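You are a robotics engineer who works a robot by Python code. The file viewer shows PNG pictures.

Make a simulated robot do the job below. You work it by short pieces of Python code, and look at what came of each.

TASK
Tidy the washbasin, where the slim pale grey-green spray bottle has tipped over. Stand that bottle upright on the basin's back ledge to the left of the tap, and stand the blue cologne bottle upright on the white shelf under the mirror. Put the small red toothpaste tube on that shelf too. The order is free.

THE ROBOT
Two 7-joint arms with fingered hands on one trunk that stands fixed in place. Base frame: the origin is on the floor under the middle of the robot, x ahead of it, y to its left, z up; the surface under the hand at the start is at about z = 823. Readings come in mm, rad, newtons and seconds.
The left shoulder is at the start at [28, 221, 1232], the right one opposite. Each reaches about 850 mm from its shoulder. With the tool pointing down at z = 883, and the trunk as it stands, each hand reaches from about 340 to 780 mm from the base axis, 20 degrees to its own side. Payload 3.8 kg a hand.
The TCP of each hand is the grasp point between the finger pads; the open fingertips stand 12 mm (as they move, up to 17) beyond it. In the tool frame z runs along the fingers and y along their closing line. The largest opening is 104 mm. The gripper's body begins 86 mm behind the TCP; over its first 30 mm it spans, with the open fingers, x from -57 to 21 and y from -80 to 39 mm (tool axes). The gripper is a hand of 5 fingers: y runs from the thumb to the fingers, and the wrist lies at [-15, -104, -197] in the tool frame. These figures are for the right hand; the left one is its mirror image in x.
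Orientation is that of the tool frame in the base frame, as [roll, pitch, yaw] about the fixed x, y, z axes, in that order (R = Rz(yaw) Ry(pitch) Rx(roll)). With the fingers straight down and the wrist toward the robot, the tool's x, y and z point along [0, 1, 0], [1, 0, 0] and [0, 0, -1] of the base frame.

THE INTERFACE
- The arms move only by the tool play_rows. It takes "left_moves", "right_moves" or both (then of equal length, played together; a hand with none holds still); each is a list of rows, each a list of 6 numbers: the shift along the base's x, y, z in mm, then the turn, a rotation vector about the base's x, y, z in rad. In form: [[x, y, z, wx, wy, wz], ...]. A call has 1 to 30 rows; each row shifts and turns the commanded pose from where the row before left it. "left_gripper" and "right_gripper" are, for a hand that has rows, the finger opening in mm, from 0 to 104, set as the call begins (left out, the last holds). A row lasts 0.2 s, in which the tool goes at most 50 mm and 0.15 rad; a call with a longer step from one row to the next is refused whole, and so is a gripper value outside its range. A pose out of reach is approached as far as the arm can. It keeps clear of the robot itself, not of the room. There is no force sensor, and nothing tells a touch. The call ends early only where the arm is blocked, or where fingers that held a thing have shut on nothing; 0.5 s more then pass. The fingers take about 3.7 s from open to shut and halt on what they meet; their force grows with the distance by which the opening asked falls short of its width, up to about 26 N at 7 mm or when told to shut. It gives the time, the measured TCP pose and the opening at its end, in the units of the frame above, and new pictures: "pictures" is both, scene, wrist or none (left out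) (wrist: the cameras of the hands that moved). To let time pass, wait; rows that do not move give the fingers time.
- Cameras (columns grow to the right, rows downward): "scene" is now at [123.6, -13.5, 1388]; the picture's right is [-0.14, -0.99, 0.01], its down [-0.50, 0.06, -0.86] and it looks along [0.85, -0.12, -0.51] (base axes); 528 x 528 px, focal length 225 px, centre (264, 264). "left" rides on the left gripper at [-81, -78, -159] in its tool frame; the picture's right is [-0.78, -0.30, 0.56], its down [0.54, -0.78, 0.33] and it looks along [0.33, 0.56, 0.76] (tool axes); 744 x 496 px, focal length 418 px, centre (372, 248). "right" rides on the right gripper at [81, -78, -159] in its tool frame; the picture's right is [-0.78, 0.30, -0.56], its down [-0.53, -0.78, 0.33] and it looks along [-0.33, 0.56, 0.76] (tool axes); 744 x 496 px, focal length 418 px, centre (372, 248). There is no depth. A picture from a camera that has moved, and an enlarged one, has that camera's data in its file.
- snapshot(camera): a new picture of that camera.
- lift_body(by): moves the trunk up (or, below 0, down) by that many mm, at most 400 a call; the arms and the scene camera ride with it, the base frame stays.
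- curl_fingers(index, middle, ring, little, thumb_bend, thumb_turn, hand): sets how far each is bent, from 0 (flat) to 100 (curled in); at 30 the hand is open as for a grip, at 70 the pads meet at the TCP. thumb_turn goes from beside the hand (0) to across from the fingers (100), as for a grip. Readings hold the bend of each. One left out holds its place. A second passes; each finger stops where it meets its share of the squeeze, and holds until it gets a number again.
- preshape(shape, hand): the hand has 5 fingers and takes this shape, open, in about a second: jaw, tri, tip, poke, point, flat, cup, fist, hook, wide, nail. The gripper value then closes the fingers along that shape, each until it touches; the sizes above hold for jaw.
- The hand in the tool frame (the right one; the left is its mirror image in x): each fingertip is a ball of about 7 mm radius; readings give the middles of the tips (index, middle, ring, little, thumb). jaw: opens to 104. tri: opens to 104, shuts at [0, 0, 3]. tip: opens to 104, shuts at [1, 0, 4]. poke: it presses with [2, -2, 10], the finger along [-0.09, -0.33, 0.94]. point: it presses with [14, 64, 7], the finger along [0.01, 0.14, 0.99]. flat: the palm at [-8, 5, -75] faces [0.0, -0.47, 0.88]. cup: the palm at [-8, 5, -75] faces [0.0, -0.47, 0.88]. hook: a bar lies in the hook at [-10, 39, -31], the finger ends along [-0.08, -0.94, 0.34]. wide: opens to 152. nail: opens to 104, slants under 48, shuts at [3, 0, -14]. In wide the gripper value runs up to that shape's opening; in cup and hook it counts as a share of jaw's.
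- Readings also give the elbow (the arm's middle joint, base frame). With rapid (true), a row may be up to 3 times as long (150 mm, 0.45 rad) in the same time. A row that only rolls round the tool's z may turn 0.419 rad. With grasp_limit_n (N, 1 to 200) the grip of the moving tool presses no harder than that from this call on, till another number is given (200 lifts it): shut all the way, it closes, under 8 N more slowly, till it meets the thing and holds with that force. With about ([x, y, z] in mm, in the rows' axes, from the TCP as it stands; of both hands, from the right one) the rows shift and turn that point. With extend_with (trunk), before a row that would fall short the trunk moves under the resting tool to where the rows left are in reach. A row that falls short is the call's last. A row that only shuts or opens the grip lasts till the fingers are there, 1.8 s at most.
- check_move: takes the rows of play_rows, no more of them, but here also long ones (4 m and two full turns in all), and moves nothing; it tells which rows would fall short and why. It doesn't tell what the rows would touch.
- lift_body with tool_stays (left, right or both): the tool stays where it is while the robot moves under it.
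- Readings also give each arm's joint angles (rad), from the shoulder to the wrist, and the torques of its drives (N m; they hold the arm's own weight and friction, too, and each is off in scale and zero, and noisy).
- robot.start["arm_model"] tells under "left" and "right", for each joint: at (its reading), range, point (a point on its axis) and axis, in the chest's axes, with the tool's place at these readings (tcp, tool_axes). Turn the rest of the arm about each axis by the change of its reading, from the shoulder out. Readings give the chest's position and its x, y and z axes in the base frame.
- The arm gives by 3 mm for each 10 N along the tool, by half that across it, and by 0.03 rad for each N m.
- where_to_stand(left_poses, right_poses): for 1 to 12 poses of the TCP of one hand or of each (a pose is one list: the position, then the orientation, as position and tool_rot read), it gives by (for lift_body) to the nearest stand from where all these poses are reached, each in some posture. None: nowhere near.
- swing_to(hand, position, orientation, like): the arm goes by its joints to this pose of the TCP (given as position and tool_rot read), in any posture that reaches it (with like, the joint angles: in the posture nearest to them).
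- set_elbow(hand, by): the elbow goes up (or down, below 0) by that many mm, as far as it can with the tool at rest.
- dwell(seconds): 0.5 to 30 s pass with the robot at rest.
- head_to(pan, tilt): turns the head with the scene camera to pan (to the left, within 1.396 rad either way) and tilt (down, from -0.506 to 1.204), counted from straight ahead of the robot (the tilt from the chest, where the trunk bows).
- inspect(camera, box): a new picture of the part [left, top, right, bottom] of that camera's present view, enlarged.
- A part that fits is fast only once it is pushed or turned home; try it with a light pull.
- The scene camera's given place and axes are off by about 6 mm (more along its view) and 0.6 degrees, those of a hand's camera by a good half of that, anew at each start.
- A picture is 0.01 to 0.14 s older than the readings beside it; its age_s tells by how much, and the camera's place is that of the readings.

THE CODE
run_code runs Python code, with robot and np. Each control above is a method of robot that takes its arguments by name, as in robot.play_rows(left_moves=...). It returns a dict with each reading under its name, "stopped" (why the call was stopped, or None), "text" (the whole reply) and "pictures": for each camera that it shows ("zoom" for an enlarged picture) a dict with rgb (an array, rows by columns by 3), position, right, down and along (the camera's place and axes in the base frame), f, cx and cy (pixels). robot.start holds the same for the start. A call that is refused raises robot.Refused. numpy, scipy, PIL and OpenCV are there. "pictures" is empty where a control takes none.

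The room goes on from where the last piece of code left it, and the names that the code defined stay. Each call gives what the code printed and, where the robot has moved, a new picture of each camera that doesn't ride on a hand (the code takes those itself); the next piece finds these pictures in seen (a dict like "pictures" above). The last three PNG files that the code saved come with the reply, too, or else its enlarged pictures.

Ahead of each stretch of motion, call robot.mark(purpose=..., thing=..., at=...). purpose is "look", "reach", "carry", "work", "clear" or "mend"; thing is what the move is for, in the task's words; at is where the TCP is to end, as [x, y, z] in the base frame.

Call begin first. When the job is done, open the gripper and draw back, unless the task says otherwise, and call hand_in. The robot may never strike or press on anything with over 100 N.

Request:
begin()

```text
The code runs in /workdir/runs/start0.
time: 0.0
left_position: [431.3, -5.1, 1535.6]
left_tool_rot: [3.141, 0.001, 1.573]
left_gripper_width: 103.6
left_shape: jaw
left_bend: [30.0, 30.0, 30.0, 30.0, 30.0, 97.0]
left_fingertips: [[-6.4, 57.5, 3.4], [11.3, 59.2, 3.3], [27.9, 59.5, -0.1], [43.3, 57.3, -19.5], [0.8, -59.9, 2.6]]
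left_joint angles: [2.67, -0.154, -1.588, 0.367, -1.353, 1.902, -2.588]
left_joint torques: [9.75, 4.83, 1.51, -2.66, -0.41, -0.69, -0.01]
left_elbow: [171.1, 144.0, 1475.3]
right_position: [419.9, -366.8, 1429.5]
right_tool_rot: [-3.141, 0.001, 1.57]
right_gripper_width: 103.7
right_shape: jaw
right_bend: [30.0, 30.0, 30.0, 30.0, 30.0, 97.0]
right_fingertips: [[5.9, 57.5, 3.0], [-10.8, 59.6, 4.9], [-28.2, 59.3, 0.3], [-43.7, 57.4, -18.6], [0.3, -58.9, 1.7]]
right_joint angles: [2.236, 1.014, -1.082, 1.391, -1.682, 2.011, -2.796]
right_joint torques: [9.64, -6.52, 3.47, -0.5, -0.02, -0.73, -0.05]
right_elbow: [165.7, -453.7, 1344.8]
trunk travel left (down, up): [-306.0, 151.0]
chest position: [-11.9, -0.3, 1234.2]
chest axes: [[0.9981, 0.0, -0.0616], [0.0, 1.0, 0.0001], [0.0616, -0.0001, 0.9981]]
head pan, tilt: [-0.138, 0.469]
at 0 s; pictures: scene
```

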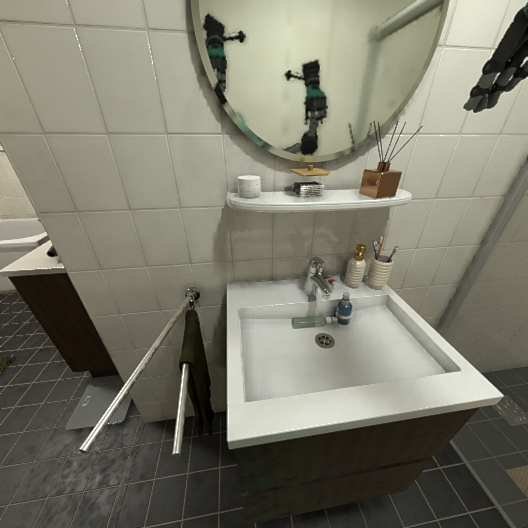

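```python
import numpy as np
from PIL import Image
print(robot.start.keys())
print(robot.start['arm_model'])
for k,v in robot.start['pictures'].items():
    print(k,{a:b for a,b in v.items() if a!='rgb'})
z1=robot.inspect(camera='scene',box=[270,230,410,370])
z2=robot.inspect(camera='scene',box=[215,100,425,310])
z3=robot.inspect(camera='scene',box=[210,220,510,520])
for z in (z1,z2,z3):
    print({a:b for a,b in z['pictures']['zoom'].items() if a!='rgb'}, z['pictures']['zoom']['rgb'].shape)
```

```text
dict_keys(['stopped', 'text', 'time', 'left_position', 'left_tool_rot', 'left_gripper_width', 'left_shape', 'left_bend', 'left_fingertips', 'left_joint angles', 'left_joint torques', 'left_elbow', 'right_position', 'right_tool_rot', 'right_gripper_width', 'right_shape', 'right_bend', 'right_fingertips', 'right_joint angles', 'right_joint torques', 'right_elbow', 'trunk travel left (down, up)', 'chest position', 'chest axes', 'head pan, tilt', 'pictures', 'arm_model'])
{'left': {'at': [2.67018, -0.15324, -1.58808, 0.36617, -1.35263, 1.90258, -2.58745], 'range': [[-1.15192, 2.96706], [-0.40143, 2.56563], [-2.56563, 2.56563], [0.03491, 2.51327], [-2.86234, 2.86234], [-2.00713, 2.00713], [-3.00197, 3.00197]], 'point': [[39.8, 152.2, 0.2], [39.8, 221.2, 0.2], [79.1, 207.9, 77.4], [169.2, 147.5, 253.1], [217.4, 121.1, 347.3], [306.5, 10.4, 519.2], [342.2, 10.4, 477.4]], 'axis': [[0.0, -1.0, 0.0001], [-0.891, 0.0001, 0.454], [-0.4487, 0.1525, -0.8806], [0.8921, 0.0169, -0.4516], [-0.3996, 0.4963, -0.7707], [0.3991, 0.8511, 0.3411], [-0.6501, 0.0003, 0.7598]], 'slides': [False, False, False, False, False, False, False], 'tcp': [423.0, -4.7, 328.8], 'tool_axes': [[-0.0009, 1.0, -0.0011], [0.9981, 0.001, 0.0619], [0.0619, -0.0011, -0.9981]]}, 'right': {'at': [2.23507, 1.01473, -1.08298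, 1.39033, -1.68215, 2.00992, -2.79654], 'range': [[-1.15192, 2.96706], [-0.40143, 2.56563], [-2.56563, 2.56563], [0.03491, 2.51327], [-2.86234, 2.86234], [-2.00713, 2.00713], [-3.00197, 3.00197]], 'point': [[39.8, -151.9, 0.3], [39.8, -221.0, 0.3], [76.2, -295.4, 28.8], [170.0, -455.2, 119.9], [219.5, -450.2, 217.0], [302.3, -381.9, 412.5], [338.0, -382.0, 370.7]], 'axis': [[0.0, -1.0, 0.0001], [0.6166, -0.0001, -0.7873], [0.4155, -0.8493, 0.3255], [-0.8581, -0.2473, 0.45], [0.3714, 0.3062, 0.8765], [-0.2571, 0.9411, -0.2198], [0.6496, -0.0001, -0.7603]], 'slides': [False, False, False, False, False, False, False], 'tcp': [418.6, -367.0, 222.0], 'tool_axes': [[0.0, 1.0, -0.0001], [0.9981, 0.0, 0.0613], [0.0613, -0.0001, -0.9981]]}}
scene {'position': array([ 123.6,  -13.5, 1388. ]), 'right': array([-0.1379, -0.9904,  0.0084]), 'down': array([-0.5026,  0.0626, -0.8623]), 'along': array([ 0.8535, -0.1231, -0.5064]), 'f': 225.2, 'cx': 264.0, 'cy': 264.0, 'age_s': 0.034}
right {'position': array([ 341.7, -286.7, 1589.7]), 'right': array([ 0.2973, -0.7759,  0.5564]), 'down': array([-0.7776, -0.535 , -0.3304]), 'along': array([ 0.5541, -0.3344, -0.7624]), 'f': 418.4, 'cx': 372.0, 'cy': 248.0, 'age_s': 0.019}
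left {'position': array([ 351.3,  -86.7, 1694.1]), 'right': array([-0.2952, -0.7757, -0.558 ]), 'down': array([-0.7775,  0.5344, -0.3315]), 'along': array([ 0.5553,  0.3359, -0.7609]), 'f': 418.4, 'cx': 372.0, 'cy': 248.0, 'age_s': 0.028}
{'position': array([ 123.6,  -13.5, 1388. ]), 'right': array([-0.1379, -0.9904,  0.0084]), 'down': array([-0.5026,  0.0626, -0.8623]), 'along': array([ 0.8535, -0.1231, -0.5064]), 'f': 849.4, 'cx': -22.6, 'cy': 128.2, 'age_s': 0.034} (528, 528, 3)
{'position': array([ 123.6,  -13.5, 1388. ]), 'right': array([-0.1379, -0.9904,  0.0084]), 'down': array([-0.5026,  0.0626, -0.8623]), 'along': array([ 0.8535, -0.1231, -0.5064]), 'f': 566.2, 'cx': 123.2, 'cy': 412.3, 'age_s': 0.034} (528, 528, 3)
{'position': array([ 123.6,  -13.5, 1388. ]), 'right': array([-0.1379, -0.9904,  0.0084]), 'down': array([-0.5026,  0.0626, -0.8623]), 'along': array([ 0.8535, -0.1231, -0.5064]), 'f': 396.4, 'cx': 95.0, 'cy': 77.4, 'age_s': 0.034} (528, 528, 3)
at 0 s; pictures: 002_zoom.png, 003_zoom.png, 004_zoom.png
```

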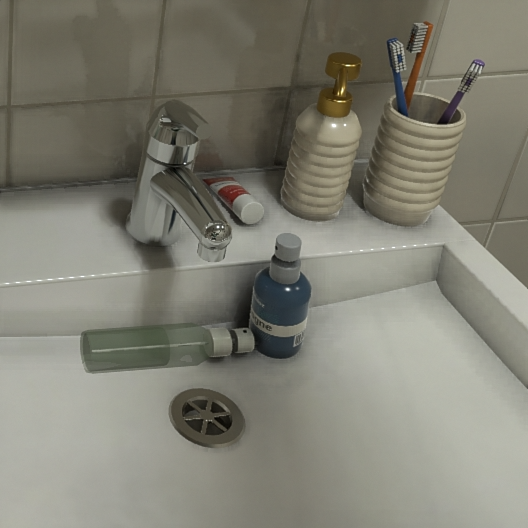

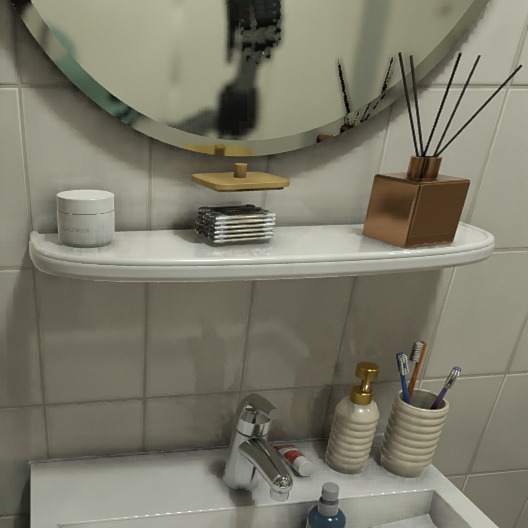

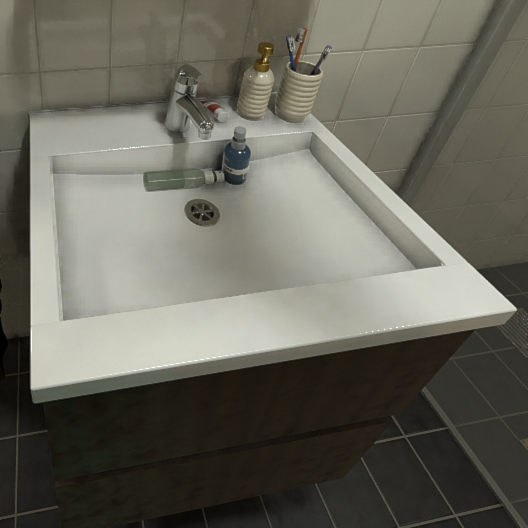

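```python
P0={}
for c in ('scene','left','right'):
    r=robot.snapshot(camera=c)
    P0[c]=r['pictures'][c]
Image.fromarray(P0['left']['rgb']).save('l0.png')
Image.fromarray(P0['right']['rgb']).save('r0.png')
```

```text
at 0 s; pictures: l0.png, r0.png
```

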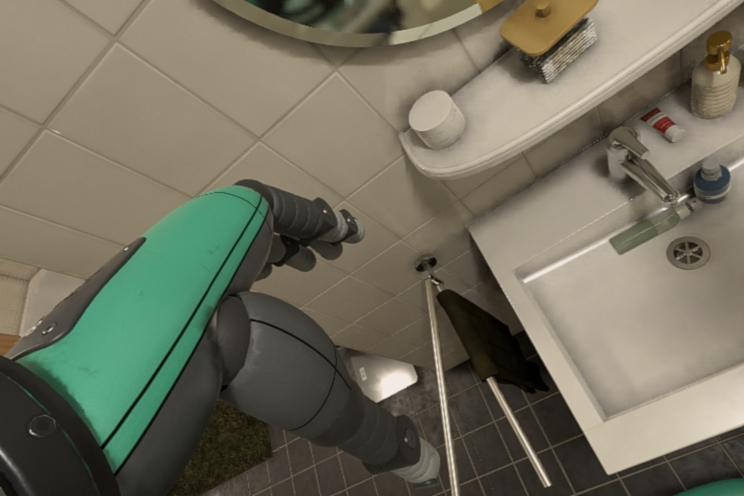

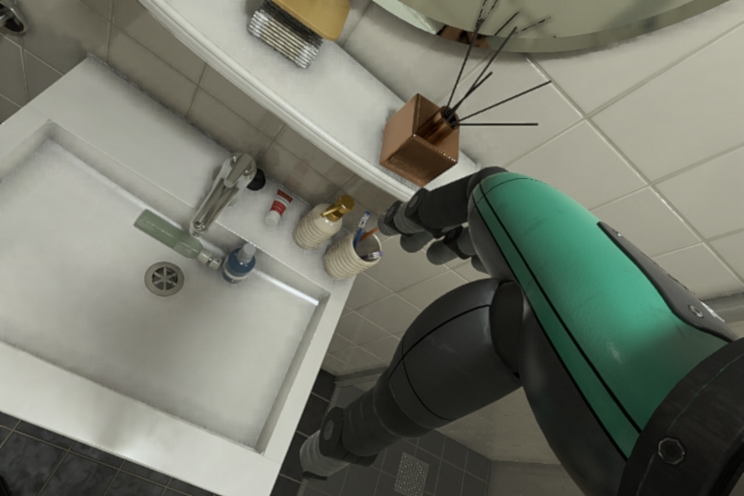

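```python
Z={}
def zoom(name,cam,box):
    z=robot.inspect(camera=cam,box=box)['pictures']['zoom']
    Z[name]=z
    return z
Z['s1']=z1['pictures']['zoom'];Z['s2']=z2['pictures']['zoom'];Z['s3']=z3['pictures']['zoom']
zoom('r1','right',[115,140,340,290])
zoom('l1','left',[540,105,744,275])
zoom('s4','scene',[280,250,368,338])
for k in ('r1','l1','s4'): print(Z[k]['rgb'].shape)
```

```text
(496, 744, 3)
(496, 744, 3)
(528, 528, 3)
at 0 s; pictures: 008_zoom.png, 009_zoom.png, 010_zoom.png
```

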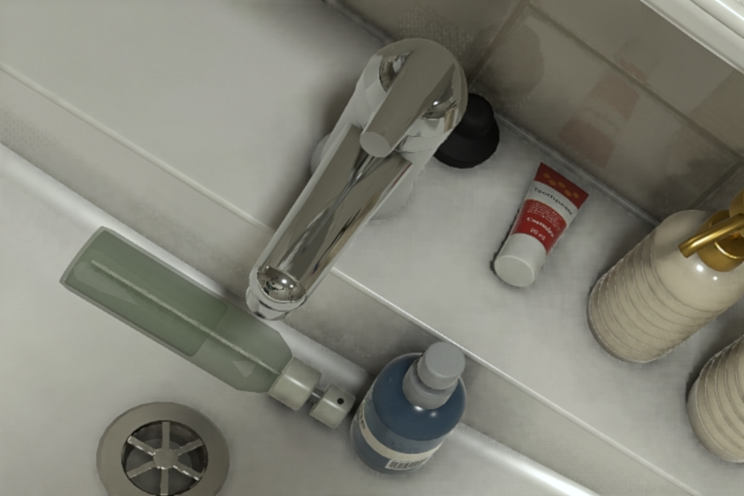

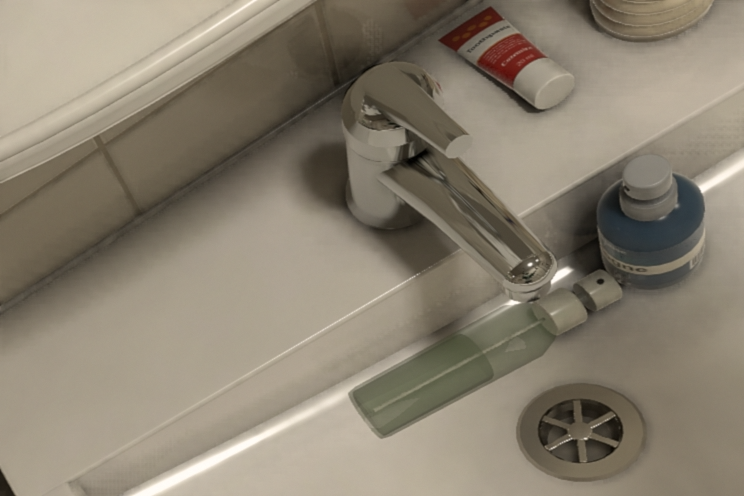

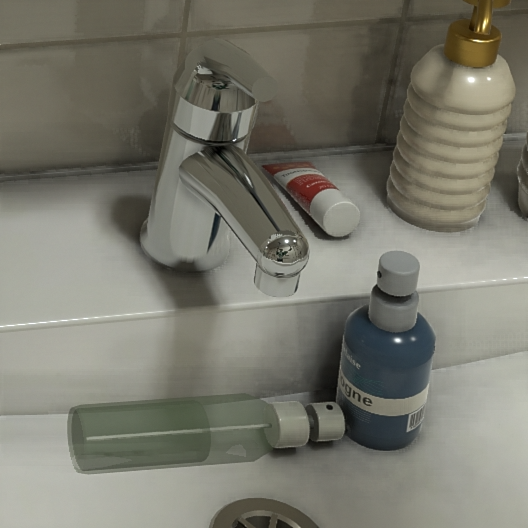

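```python
np.set_printoptions(precision=1,suppress=True,linewidth=150)
def ray(p,u,v):
    d=np.array(p['along'])+np.array(p['right'])*(u-p['cx'])/p['f']+np.array(p['down'])*(v-p['cy'])/p['f']
    return np.array(p['position'],float),d/np.linalg.norm(d)
def proj(p,X):
    d=np.array(X,float)-p['position']
    z=d@p['along']
    return np.stack([p['cx']+p['f']*(d@p['right'])/z,p['cy']+p['f']*(d@p['down'])/z],-1)
def tri(*obs):
    A=np.zeros((3,3));b=np.zeros(3);rs=[]
    for k,u,v in obs:
        p=Z[k] if isinstance(k,str) else k
        o,d=ray(p,u,v);M=np.eye(3)-np.outer(d,d);A+=M;b+=M@o;rs.append((o,M))
    X=np.linalg.solve(A,b)
    return X,np.array([np.linalg.norm(M@(X-o)) for o,M in rs])
def onz(k,u,v,z):
    p=Z[k] if isinstance(k,str) else k
    o,d=ray(p,u,v);return o+d*(z-o[2])/d[2]
Z['s0']=P0['scene'];Z['l0']=P0['left'];Z['r0']=P0['right']
pts={
'col top':[('r1',444,360),('l1',648,171),('s4',400,262)],
'spray nozzle':[('r1',341,401),('l1',600,282),('s4',330,408)],
'drain':[('r1',166,457),('l1',579,430),('s1',207,415)],
'tube cap face':[('r1',514,271),('l1',555,91),('s4',342,219)],
'tube crimp L':[('r1',541,163),('l1',439,40),('s4',262,165)],
'tube crimp R':[('r1',589,194),('l1',492,7),('s4',312,162)],
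'spray bottom':[('r1',83,256),('l1',367,414),('s4',74,440)],
'spray dip end':[('r1',93,262),('l1',373,412),('s4',86,439)],
'lever tip':[('r1',375,144),('l1',459,147)],
'spout top':[('r1',280,278),('l1',531,268),('s4',285,247)],
'basin back L':[('r0',90,55),('l0',467,226),('s3',30,112)],
'bowl back L':[('r0',50,120),('l0',514,269),('s3',51,156)],
'basin front L':[('l0',608,474),('s3',31,390)],
'bowl back R':[('r0',331,293),('s3',313,131)],
'bowl front R':[('r0',264,453),('s3',445,265)],
}
for k,o in pts.items(): print(k,*tri(*o))
zoom('r2','right',[130,0,505,250])
zoom('l2','left',[385,0,685,200])
zoom('s5','scene',[220,130,340,250])
```

```text
col top [ 667.2 -360.5  933.5] [4.4 7.7 5.2]
spray nozzle [ 661.8 -334.8  834.7] [4.9 8.7 5.9]
drain [ 595.9 -276.7  808.8] [4.5 8.3 6. ]
tube cap face [ 756.6 -372.8  896.5] [4.7 8.3 5.3]
tube crimp L [ 839.9 -355.7  882.1] [4.9 8.7 4.9]
tube crimp R [ 839.4 -390.   882.5] [5.6 9.  5.5]
spray bottom [ 663.2 -186.2  826.8] [4.3 7.4 4.4]
spray dip end [ 662.1 -191.4  828.1] [4.9 9.1 5.7]
lever tip [ 699.6 -276.1 1016.7] [4.7 4.7]
spout top [ 636.2 -275.6  976.4] [5.3 7.1 5.6]
basin back L [851.9  30.  877.9] [4.7 8.  4.3]
bowl back L [705.4  -8.4 877.4] [4.  6.3 5.9]
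basin front L [330.1  29.  879.7] [5.7 5.7]
bowl back R [ 705.2 -550.1  883.3] [2.7 2.7]
bowl front R [ 402.5 -551.9  881.1] [3.8 3.8]
at 0 s; pictures: 011_zoom.png, 012_zoom.png, 013_zoom.png
```

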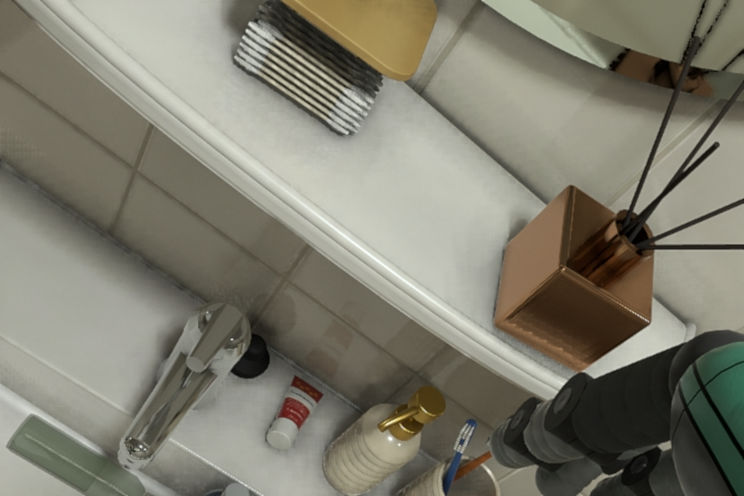

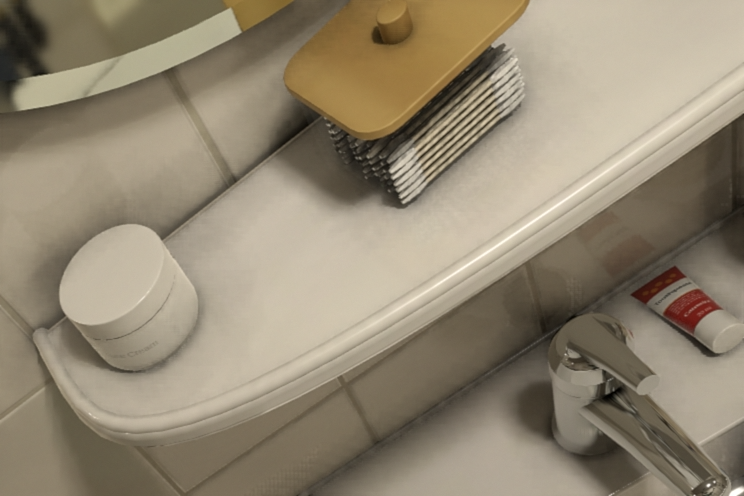

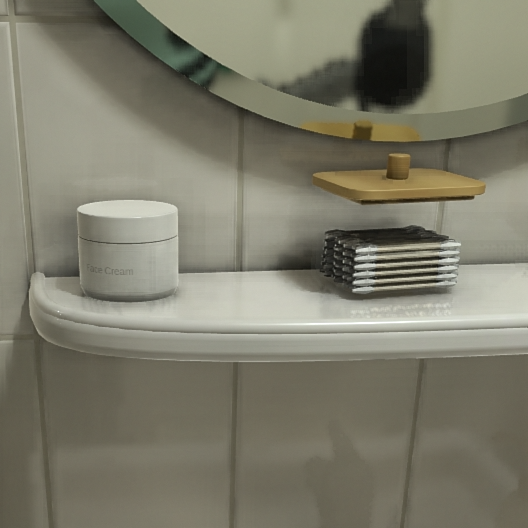

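```python
zoom('s6','scene',[315,115,435,235])
zoom('r3','right',[0,230,399,496])
zoom('l3','left',[400,250,744,480])
pts2={
'knob top':[('l2',392,13),('s5',399,156)],
'jar top':[('l2',112,274),('s5',128,208)],
'shelf L end':[('l2',40,333),('s5',37,274)],
'swab front L bottom':[('l2',404,202),('s5',354,291),('r2',238,62)],
'swab front R bottom':[('l2',523,98),('s5',457,285),('r2',346,133)],
}
for k,o in pts2.items(): print(k,*tri(*o))
```

```text
knob top [ 778.6 -231.8 1308.4] [4.4 4.4]
jar top [ 788.4  -60.9 1278.7] [4.1 4.1]
shelf L end [ 840.9   -0.6 1227.4] [3.7 3.7]
swab front L bottom [ 752.7 -203.2 1230.2] [7.5 3.8 4.3]
swab front R bottom [ 760.6 -273.6 1231.6] [7.7 5.5 4.5]
at 0 s; pictures: 014_zoom.png, 015_zoom.png, 016_zoom.png
```

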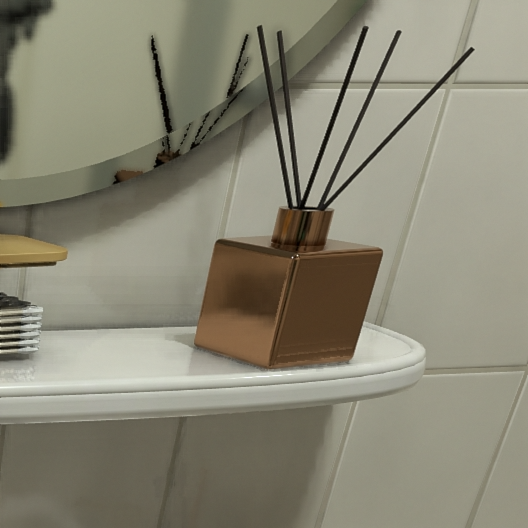

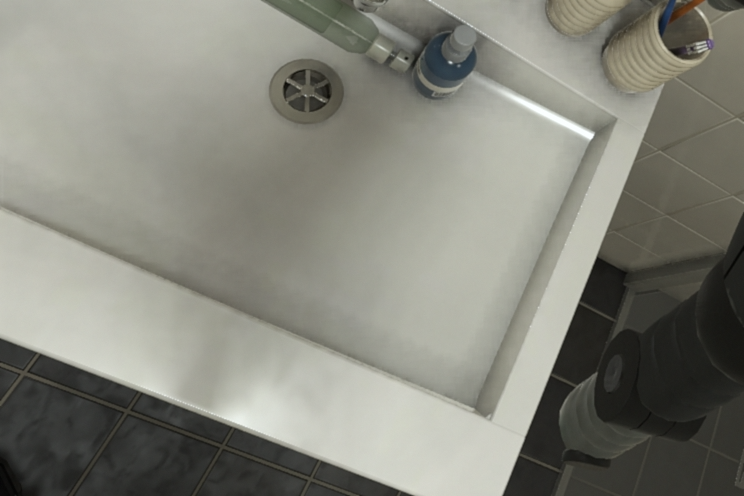

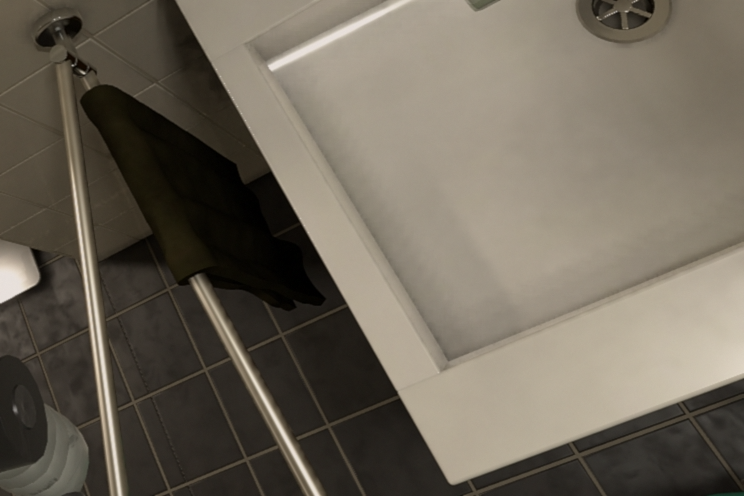

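```python
from scipy.optimize import least_squares
from scipy.spatial.transform import Rotation as Rot
pts.update(pts2)
pts.update({
'diff top FL':[('r2',565,266),('s6',295,255)],
'diff top BL':[('r2',571,185),('s6',218,240)],
'diff top FR':[('r2',650,322),('s6',383,250)],
'diff bot FL':[('r2',495,324),('s6',271,367)],
'towel bar end':[('l0',547,484),('s0',176,452)],
})
pts['bowl back L']=[('l3',246,44),('s3',51,156),('r0',50,120)]
pts['bowl front L']=[('l3',441,372),('s3',60,321)]
pts['basin front L']=[('l3',451,485),('s3',31,390)]
pts['bowl back R']=[('r3',617,118),('s3',313,131)]
pts['bowl front R']=[('r3',492,420),('s3',445,265)]
CAL={c:np.zeros(6) for c in 'slr'}
def corr(k,cal=None):
    cal=cal or CAL
    p=Z[k];c=cal[k[0]]
    R=np.stack([p['right'],p['down'],p['along']],1)
    U,_,Vt=np.linalg.svd(R);R=U@Vt
    R2=R@Rot.from_rotvec(c[3:]).as_matrix()
    q=dict(p);q['position']=p['position']+R@c[:3];q['right'],q['down'],q['along']=R2.T
    return q
def T(*obs): return tri(*[(corr(k),u,v) for k,u,v in obs])
def OZ(k,u,v,z): return onz(corr(k),u,v,z)
def bundle(pts,same=[]):
    names=list(pts)
    X0=np.array([tri(*pts[n])[0] for n in names])
    def f(x):
        cal={c:x[6*i:6*i+6]*np.array([1,1,1,1e-3,1e-3,1e-3]) for i,c in enumerate('slr')}
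        X=x[18:].reshape(-1,3);res=[]
        cc={k:corr(k,cal) for k in set(o[0] for n in names for o in pts[n])}
        for n,P in zip(names,X):
            for k,u,v in pts[n]:
                res+=list((proj(cc[k],P)-[u,v])/1.5)
        res+=list(x[:6]/[3.5,3.5,6,6,6,6])+list(x[6:12]/[2,2,3,3.5,3.5,3.5])+list(x[12:18]/[2,2,3,3.5,3.5,3.5])
        for ax,ns,s in same:
            v=np.array([X[names.index(n)][ax] for n in ns]);res+=list((v-v.mean())/s)
        return np.array(res)
    s=least_squares(f,np.r_[np.zeros(18),X0.ravel()],loss='soft_l1')
    for i,c in enumerate('slr'): CAL[c]=s.x[6*i:6*i+6]*np.array([1,1,1,1e-3,1e-3,1e-3])
    print(s.x[:18].reshape(3,6),s.cost)
    for n in names: print(n,*T(*pts[n]))
same=[(2,['basin back L','bowl back L','bowl front L','basin front L','bowl back R','bowl front R'],1.0),(2,['diff top FL','diff top BL','diff top FR'],1.0)]
bundle(pts,same)
```

```text
[[-5.1 -0.8  3.3 -3.5 -1.7  2.8]
 [ 0.2 -2.7 -2.5  3.8  2.1 -2.5]
 [-1.7  1.4  0.1  0.9 -2.2 -1.2]] 14.90853745948823
col top [ 672.  -361.8  926.9] [0.3 0.4 0.2]
spray nozzle [ 666.4 -335.9  827.3] [0.1 0.3 0.4]
drain [ 599.4 -277.1  802.2] [0.2 0.3 0.4]
tube cap face [ 762.8 -374.5  888.7] [0.3 0.3 0.1]
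tube crimp L [ 847.3 -357.2  873.6] [0.4 0.2 0.3]
tube crimp R [ 847.2 -392.1  873.6] [0.7 0.4 0.4]
spray bottom [ 666.6 -185.6  821.1] [0.5 0.9 1.1]
spray dip end [ 665.6 -190.9  822.2] [0.6 0.9 0.4]
lever tip [ 690.9 -275.9 1033.3] [0.2 0.2]
spout top [ 639.9 -275.8  971.2] [1.7 1.1 0.8]
basin back L [855.7  32.  873.4] [0.2 0.2 0.4]
bowl back L [707.1  -5.9 874. ] [0.9 1.9 1.2]
basin front L [332.7  30.4 874.3] [0.2 0.2]
bowl back R [ 708.1 -548.1  875.8] [0.2 0.2]
bowl front R [ 402.1 -550.   875.8] [0.8 0.8]
knob top [ 792.8 -235.5 1303. ] [0.2 0.2]
jar top [ 801.4  -60.6 1273.1] [0. 0.]
shelf L end [ 854.9    0.8 1220.8] [0.4 0.4]
swab front L bottom [ 758.2 -202.8 1226.2] [0.5 0.7 0.9]
swab front R bottom [ 766.8 -274.1 1227.2] [0.6 1.4 1. ]
diff top FL [ 725.1 -414.3 1290.3] [0.3 0.3]
diff top BL [ 788.3 -398.5 1290.6] [0.1 0.1]
diff top FR [ 736.3 -481.  1290.6] [0.1 0.1]
diff bot FL [ 719.4 -412.6 1224.3] [0.7 0.7]
towel bar end [349.5 138.4 823. ] [0.1 0.1]
bowl front L [400.2  -5.  875.7] [0.6 0.6]
at 0 s; pictures: none, as the robot has not moved
```

```python
import cv2
def circ(c,ax,r,n=40):
    ax=np.array(ax,float);ax/=np.linalg.norm(ax)
    a=np.cross(ax,[0.3,0.5,0.8]);a/=np.linalg.norm(a);b=np.cross(ax,a)
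    t=np.linspace(0,2*np.pi,n)
    return np.array(c)+r*(np.outer(np.cos(t),a)+np.outer(np.sin(t),b))
def overlay(k,curves,fn,scale=1.5):
    p=corr(k);im=cv2.resize(np.ascontiguousarray(p['rgb']),None,fx=scale,fy=scale,interpolation=cv2.INTER_CUBIC)
    for c in curves:
        c=np.atleast_2d(np.array(c,float))
        if ((c-p['position'])@p['along']).min()<10: continue
        uv=proj(p,c)*scale
        if np.abs(uv).max()>1e4: continue
        if len(c)==1: cv2.circle(im,tuple(int(round(a)) for a in uv[0]),3,(255,0,255),-1)
        else: cv2.polylines(im,[np.round(uv*16).astype(np.int32)],False,(255,255,0),1,cv2.LINE_AA,4)
    Image.fromarray(im).save(fn)
print('soap top',T(('r2',428,402),('s1',344,58),('l0',720,37)))
print('bowl floor back L',T(('l3',270,67),('s3',54,173)))
print('bowl floor back R',T(('r3',594,135),('s3',310,149)))
for uv in [(100,415),(200,400),(300,362),(400,310),(500,248),(600,180),(700,106)]: print('shelf rim l',OZ('l2',*uv,1222))
for uv in [(100,62),(200,145),(300,220),(400,290),(500,355)]: print('shelf rim r',OZ('r2',*uv,1222))
for uv in [(287,78),(368,137),(528,5)]: print('lid',OZ('l2',*uv,1288))
for uv in [(403,78),(436,12)]: print('lid',OZ('r2',*uv,1288))
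for uv in [(0,66),(250,217),(340,272),(470,355),(700,495)]: print('ledge edge',OZ('r1',*uv,875))
for uv in [(20,415),(300,392),(480,358)]:
    o,d=ray(corr('s4'),*uv); print('floor line',[o+d*(x-o[0])/d[0] for x in (695,700,705)])
cv=[circ([666.6,-186,821],[0,1,0],18),circ([666,-290,821],[0,1,0],18),circ([666,-343,821],[0,1,0],10),
    circ([672,-361.8,927],[0,0,1],10.5),circ([672,-365,882],[0,0,1],26),circ([672,-368,812],[0,0,1],26),
    circ([763,-374.5,888.7],[1,0,-0.15],13),circ([765,-276,875],[0,0,1],27),circ([640,-276,940],[0,0,1],11),circ([775,-455,880],[0,0,1],32)]
overlay('r1',cv,'a.png');overlay('l1',cv,'b.png');overlay('s4',cv,'c.png')
```

```text
soap top (array([ 787.6, -449.1, 1041.6]), array([2.6, 1.4, 2.9]))
bowl floor back L (array([685.4, -10.8, 849.3]), array([0.2, 0.2]))
bowl floor back R (array([ 695.1, -544.6,  838.7]), array([0.5, 0.5]))
shelf rim l [ 766.7   -8.4 1222. ]
shelf rim l [ 731.9  -61.3 1222. ]
shelf rim l [ 713.6 -115.  1222. ]
shelf rim l [ 704.4 -168.  1222. ]
shelf rim l [ 700.9 -219.9 1222. ]
shelf rim l [ 700.5 -270.  1222. ]
shelf rim l [ 703.1 -318.9 1222. ]
shelf rim r [ 694.7 -156.  1222. ]
shelf rim r [ 690.7 -216.9 1222. ]
shelf rim r [ 691.3 -280.6 1222. ]
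shelf rim r [ 695.3 -349.3 1222. ]
shelf rim r [ 703.2 -424.3 1222. ]
lid [ 820.6 -187.9 1288. ]
lid [ 751.4 -195.5 1288. ]
lid [ 756.8 -279.1 1288. ]
lid [ 762.1 -282.8 1288. ]
lid [ 832.7 -276.7 1288. ]
ledge edge [ 707.9 -108.9  875. ]
ledge edge [ 709.7 -243.2  875. ]
ledge edge [ 710.1 -296.2  875. ]
ledge edge [ 708.8 -378.5  875. ]
ledge edge [ 710.2 -537.4  875. ]
floor line [array([ 695. , -159.5,  816.8]), array([ 700. , -160.8,  811.7]), array([ 705. , -162.1,  806.7])]
floor line [array([ 695. , -331.9,  813.2]), array([ 700. , -334.8,  808.2]), array([ 705. , -337.6,  803.1])]
floor line [array([ 695. , -444.3,  826.9]), array([ 700. , -448.2,  821.9]), array([ 705., -452.,  817.])]
at 0 s; pictures: a.png, b.png, c.png
```

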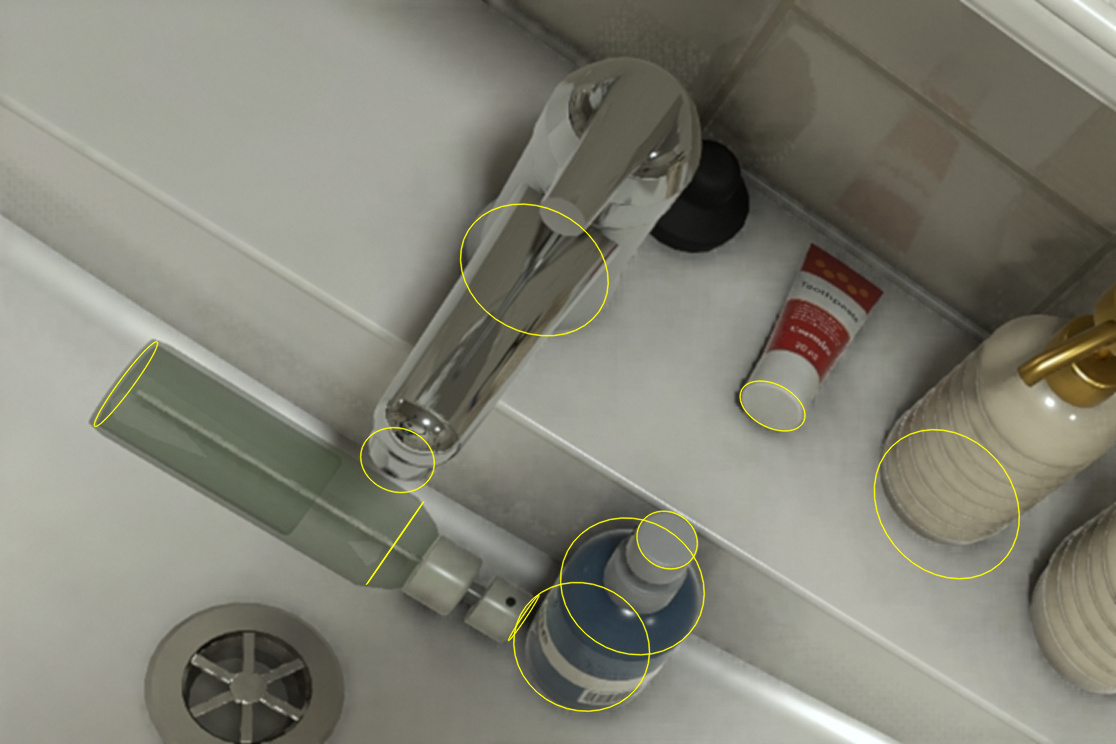

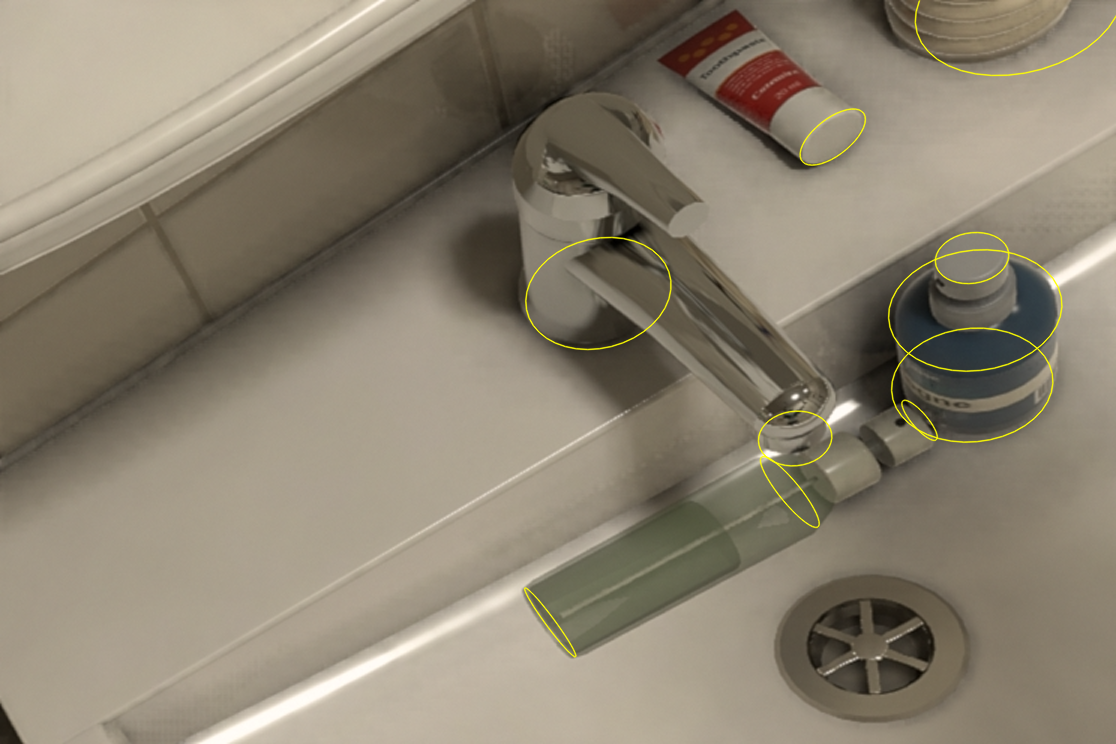

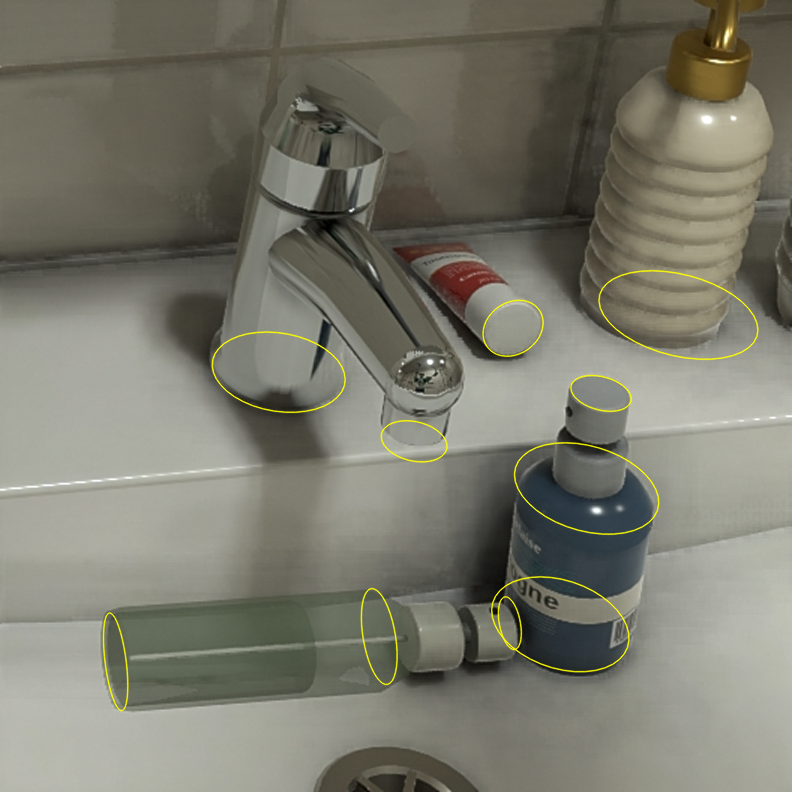

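```python
zoom('sh','scene',[408,0,528,120])
zoom('sm','scene',[190,0,360,170])
def Rtool(pitch,yaw,hand,roll=0):
    # handshake pose: tool z points along yaw, pitched down; index side up
    p,y=np.radians([pitch,yaw])
    z=np.array([np.cos(p)*np.cos(y),np.cos(p)*np.sin(y),-np.sin(p)])
    yy=np.array([np.sin(y),-np.cos(y),0])*(1 if hand=='right' else -1)
    R=np.stack([np.cross(yy,z),yy,z],1)
    return R@Rot.from_euler('z',roll,degrees=True).as_matrix()
def rpy(R): return [float(a) for a in Rot.from_matrix(R).as_euler('xyz')]
def pose(p,R): return [float(a) for a in p]+rpy(R)
def ws(hand,*ps):
    r=robot.where_to_stand(**{hand+'_poses':[pose(*q) for q in ps]});return r['text']
for pit in (20,35,50):
  for yaw in (0,15):
    R=Rtool(pit,yaw,'right')
    print('col',pit,yaw,ws('right',([672,-366,860],R)),'|',ws('right',([765,-340,1275],R)))
for pit in (35,50,65):
    R=Rtool(pit,0,'right');L=Rtool(pit,0,'left')
    print('tube R',pit,ws('right',([785,-375,888],R)),'|',ws('right',([760,-140,1235],R)))
    print('tube L',pit,ws('left',([785,-375,888],L)),'|',ws('left',([760,-140,1235],L)))
```

```text
col 20 0 by: -100.0 | by: 0.0
col 20 15 by: -100.0 | by: 0.0
col 35 0 by: -100.0 | by: 0.0
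col 35 15 by: -100.0 | by: 0.0
col 50 0 by: -100.0 | by: None
col 50 15 by: -100.0 | by: None
tube R 35 by: -300.0 | by: None
tube L 35 by: None | by: None
tube R 50 by: -300.0 | by: None
tube L 50 by: None | by: None
tube R 65 by: -300.0 | by: None
tube L 65 by: None | by: None
at 0 s; pictures: scene, 017_zoom.png, 018_zoom.png
```

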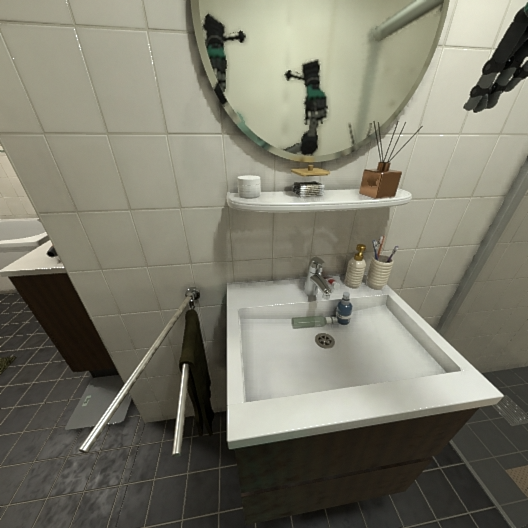

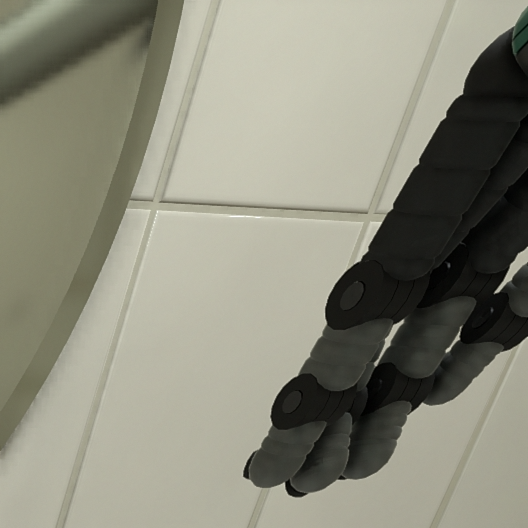

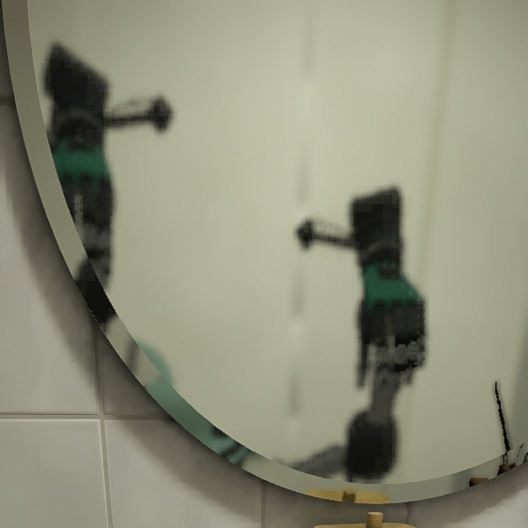

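```python
S=robot.start
def toolpose(r,h): return np.array(r[h+'_position'],float),Rot.from_euler('xyz',r[h+'_tool_rot']).as_matrix()
p,R=toolpose(S,'right')
zoom('rh','right',[365,155,545,275])
for n,o in {'pip':[('sh',352,296),('r2',563,398)],'dip':[('sh',291,402),('r2',513,428)],'tip':[('sh',270,468),('r2',510,448)]}.items():
    X,e=T(*o);print(n,R.T@(X-p),e)
for uv in [(352,296),(291,402),(270,468),(495,70)]:
    o,d=ray(corr('sh'),*uv);o=R.T@(o-p);d=R.T@d
    print(uv,[o+d*(x-o[0])/d[0] for x in (6,10,15,18)])
tips=[p+R@np.array(t) for t in S['right_fingertips']]
overlay('sh',tips,'a.png',1);overlay('r0',tips,'b.png',1.5);overlay('rh',tips,'c.png',1)
r=robot.check_move(right_moves=[[100,0,-300,0,0,0]]);print(r)
```

```text
pip [ 14.   48.9 -30.5] [0.2 0.2]
dip [12.8 55.3 -5.8] [1.5 1.5]
tip [ 4.  62.8 10.6] [1.3 1.3]
(352, 296) [array([  6. ,  57.2, -32.3]), array([ 10. ,  53.2, -31.5]), array([ 15. ,  48.2, -30.4]), array([ 18. ,  45.2, -29.8])]
(291, 402) [array([ 6. , 64.3, -7.3]), array([10. , 60.2, -6.7]), array([15. , 55.1, -6. ]), array([18. , 52.1, -5.6])]
(270, 468) [array([ 6. , 62.7, 10.4]), array([10. , 58.6, 10.8]), array([15. , 53.6, 11.2]), array([18. , 50.5, 11.5])]
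(495, 70) [array([  6. ,  40.7, -75.8]), array([ 10. ,  36.9, -74.4]), array([ 15. ,  32.2, -72.8]), array([ 18. ,  29.3, -71.8])]
{'stopped': None, 'text': 'every row is in reach\nright fingertips at the last pose, as now bent (base frame): [[578.0, -361.0, 1127.0], [579.0, -378.0, 1126.0], [579.0, -395.0, 1130.0], [577.0, -410.0, 1149.0], [461.0, -367.0, 1128.0]]', 'every row is in reach': '', 'right fingertips at the last pose, as now bent (base frame)': [[578.0, -361.0, 1127.0], [579.0, -378.0, 1126.0], [579.0, -395.0, 1130.0], [577.0, -410.0, 1149.0], [461.0, -367.0, 1128.0]], 'pictures': {}}
at 0 s; pictures: scene, a.png, b.png, c.png
```

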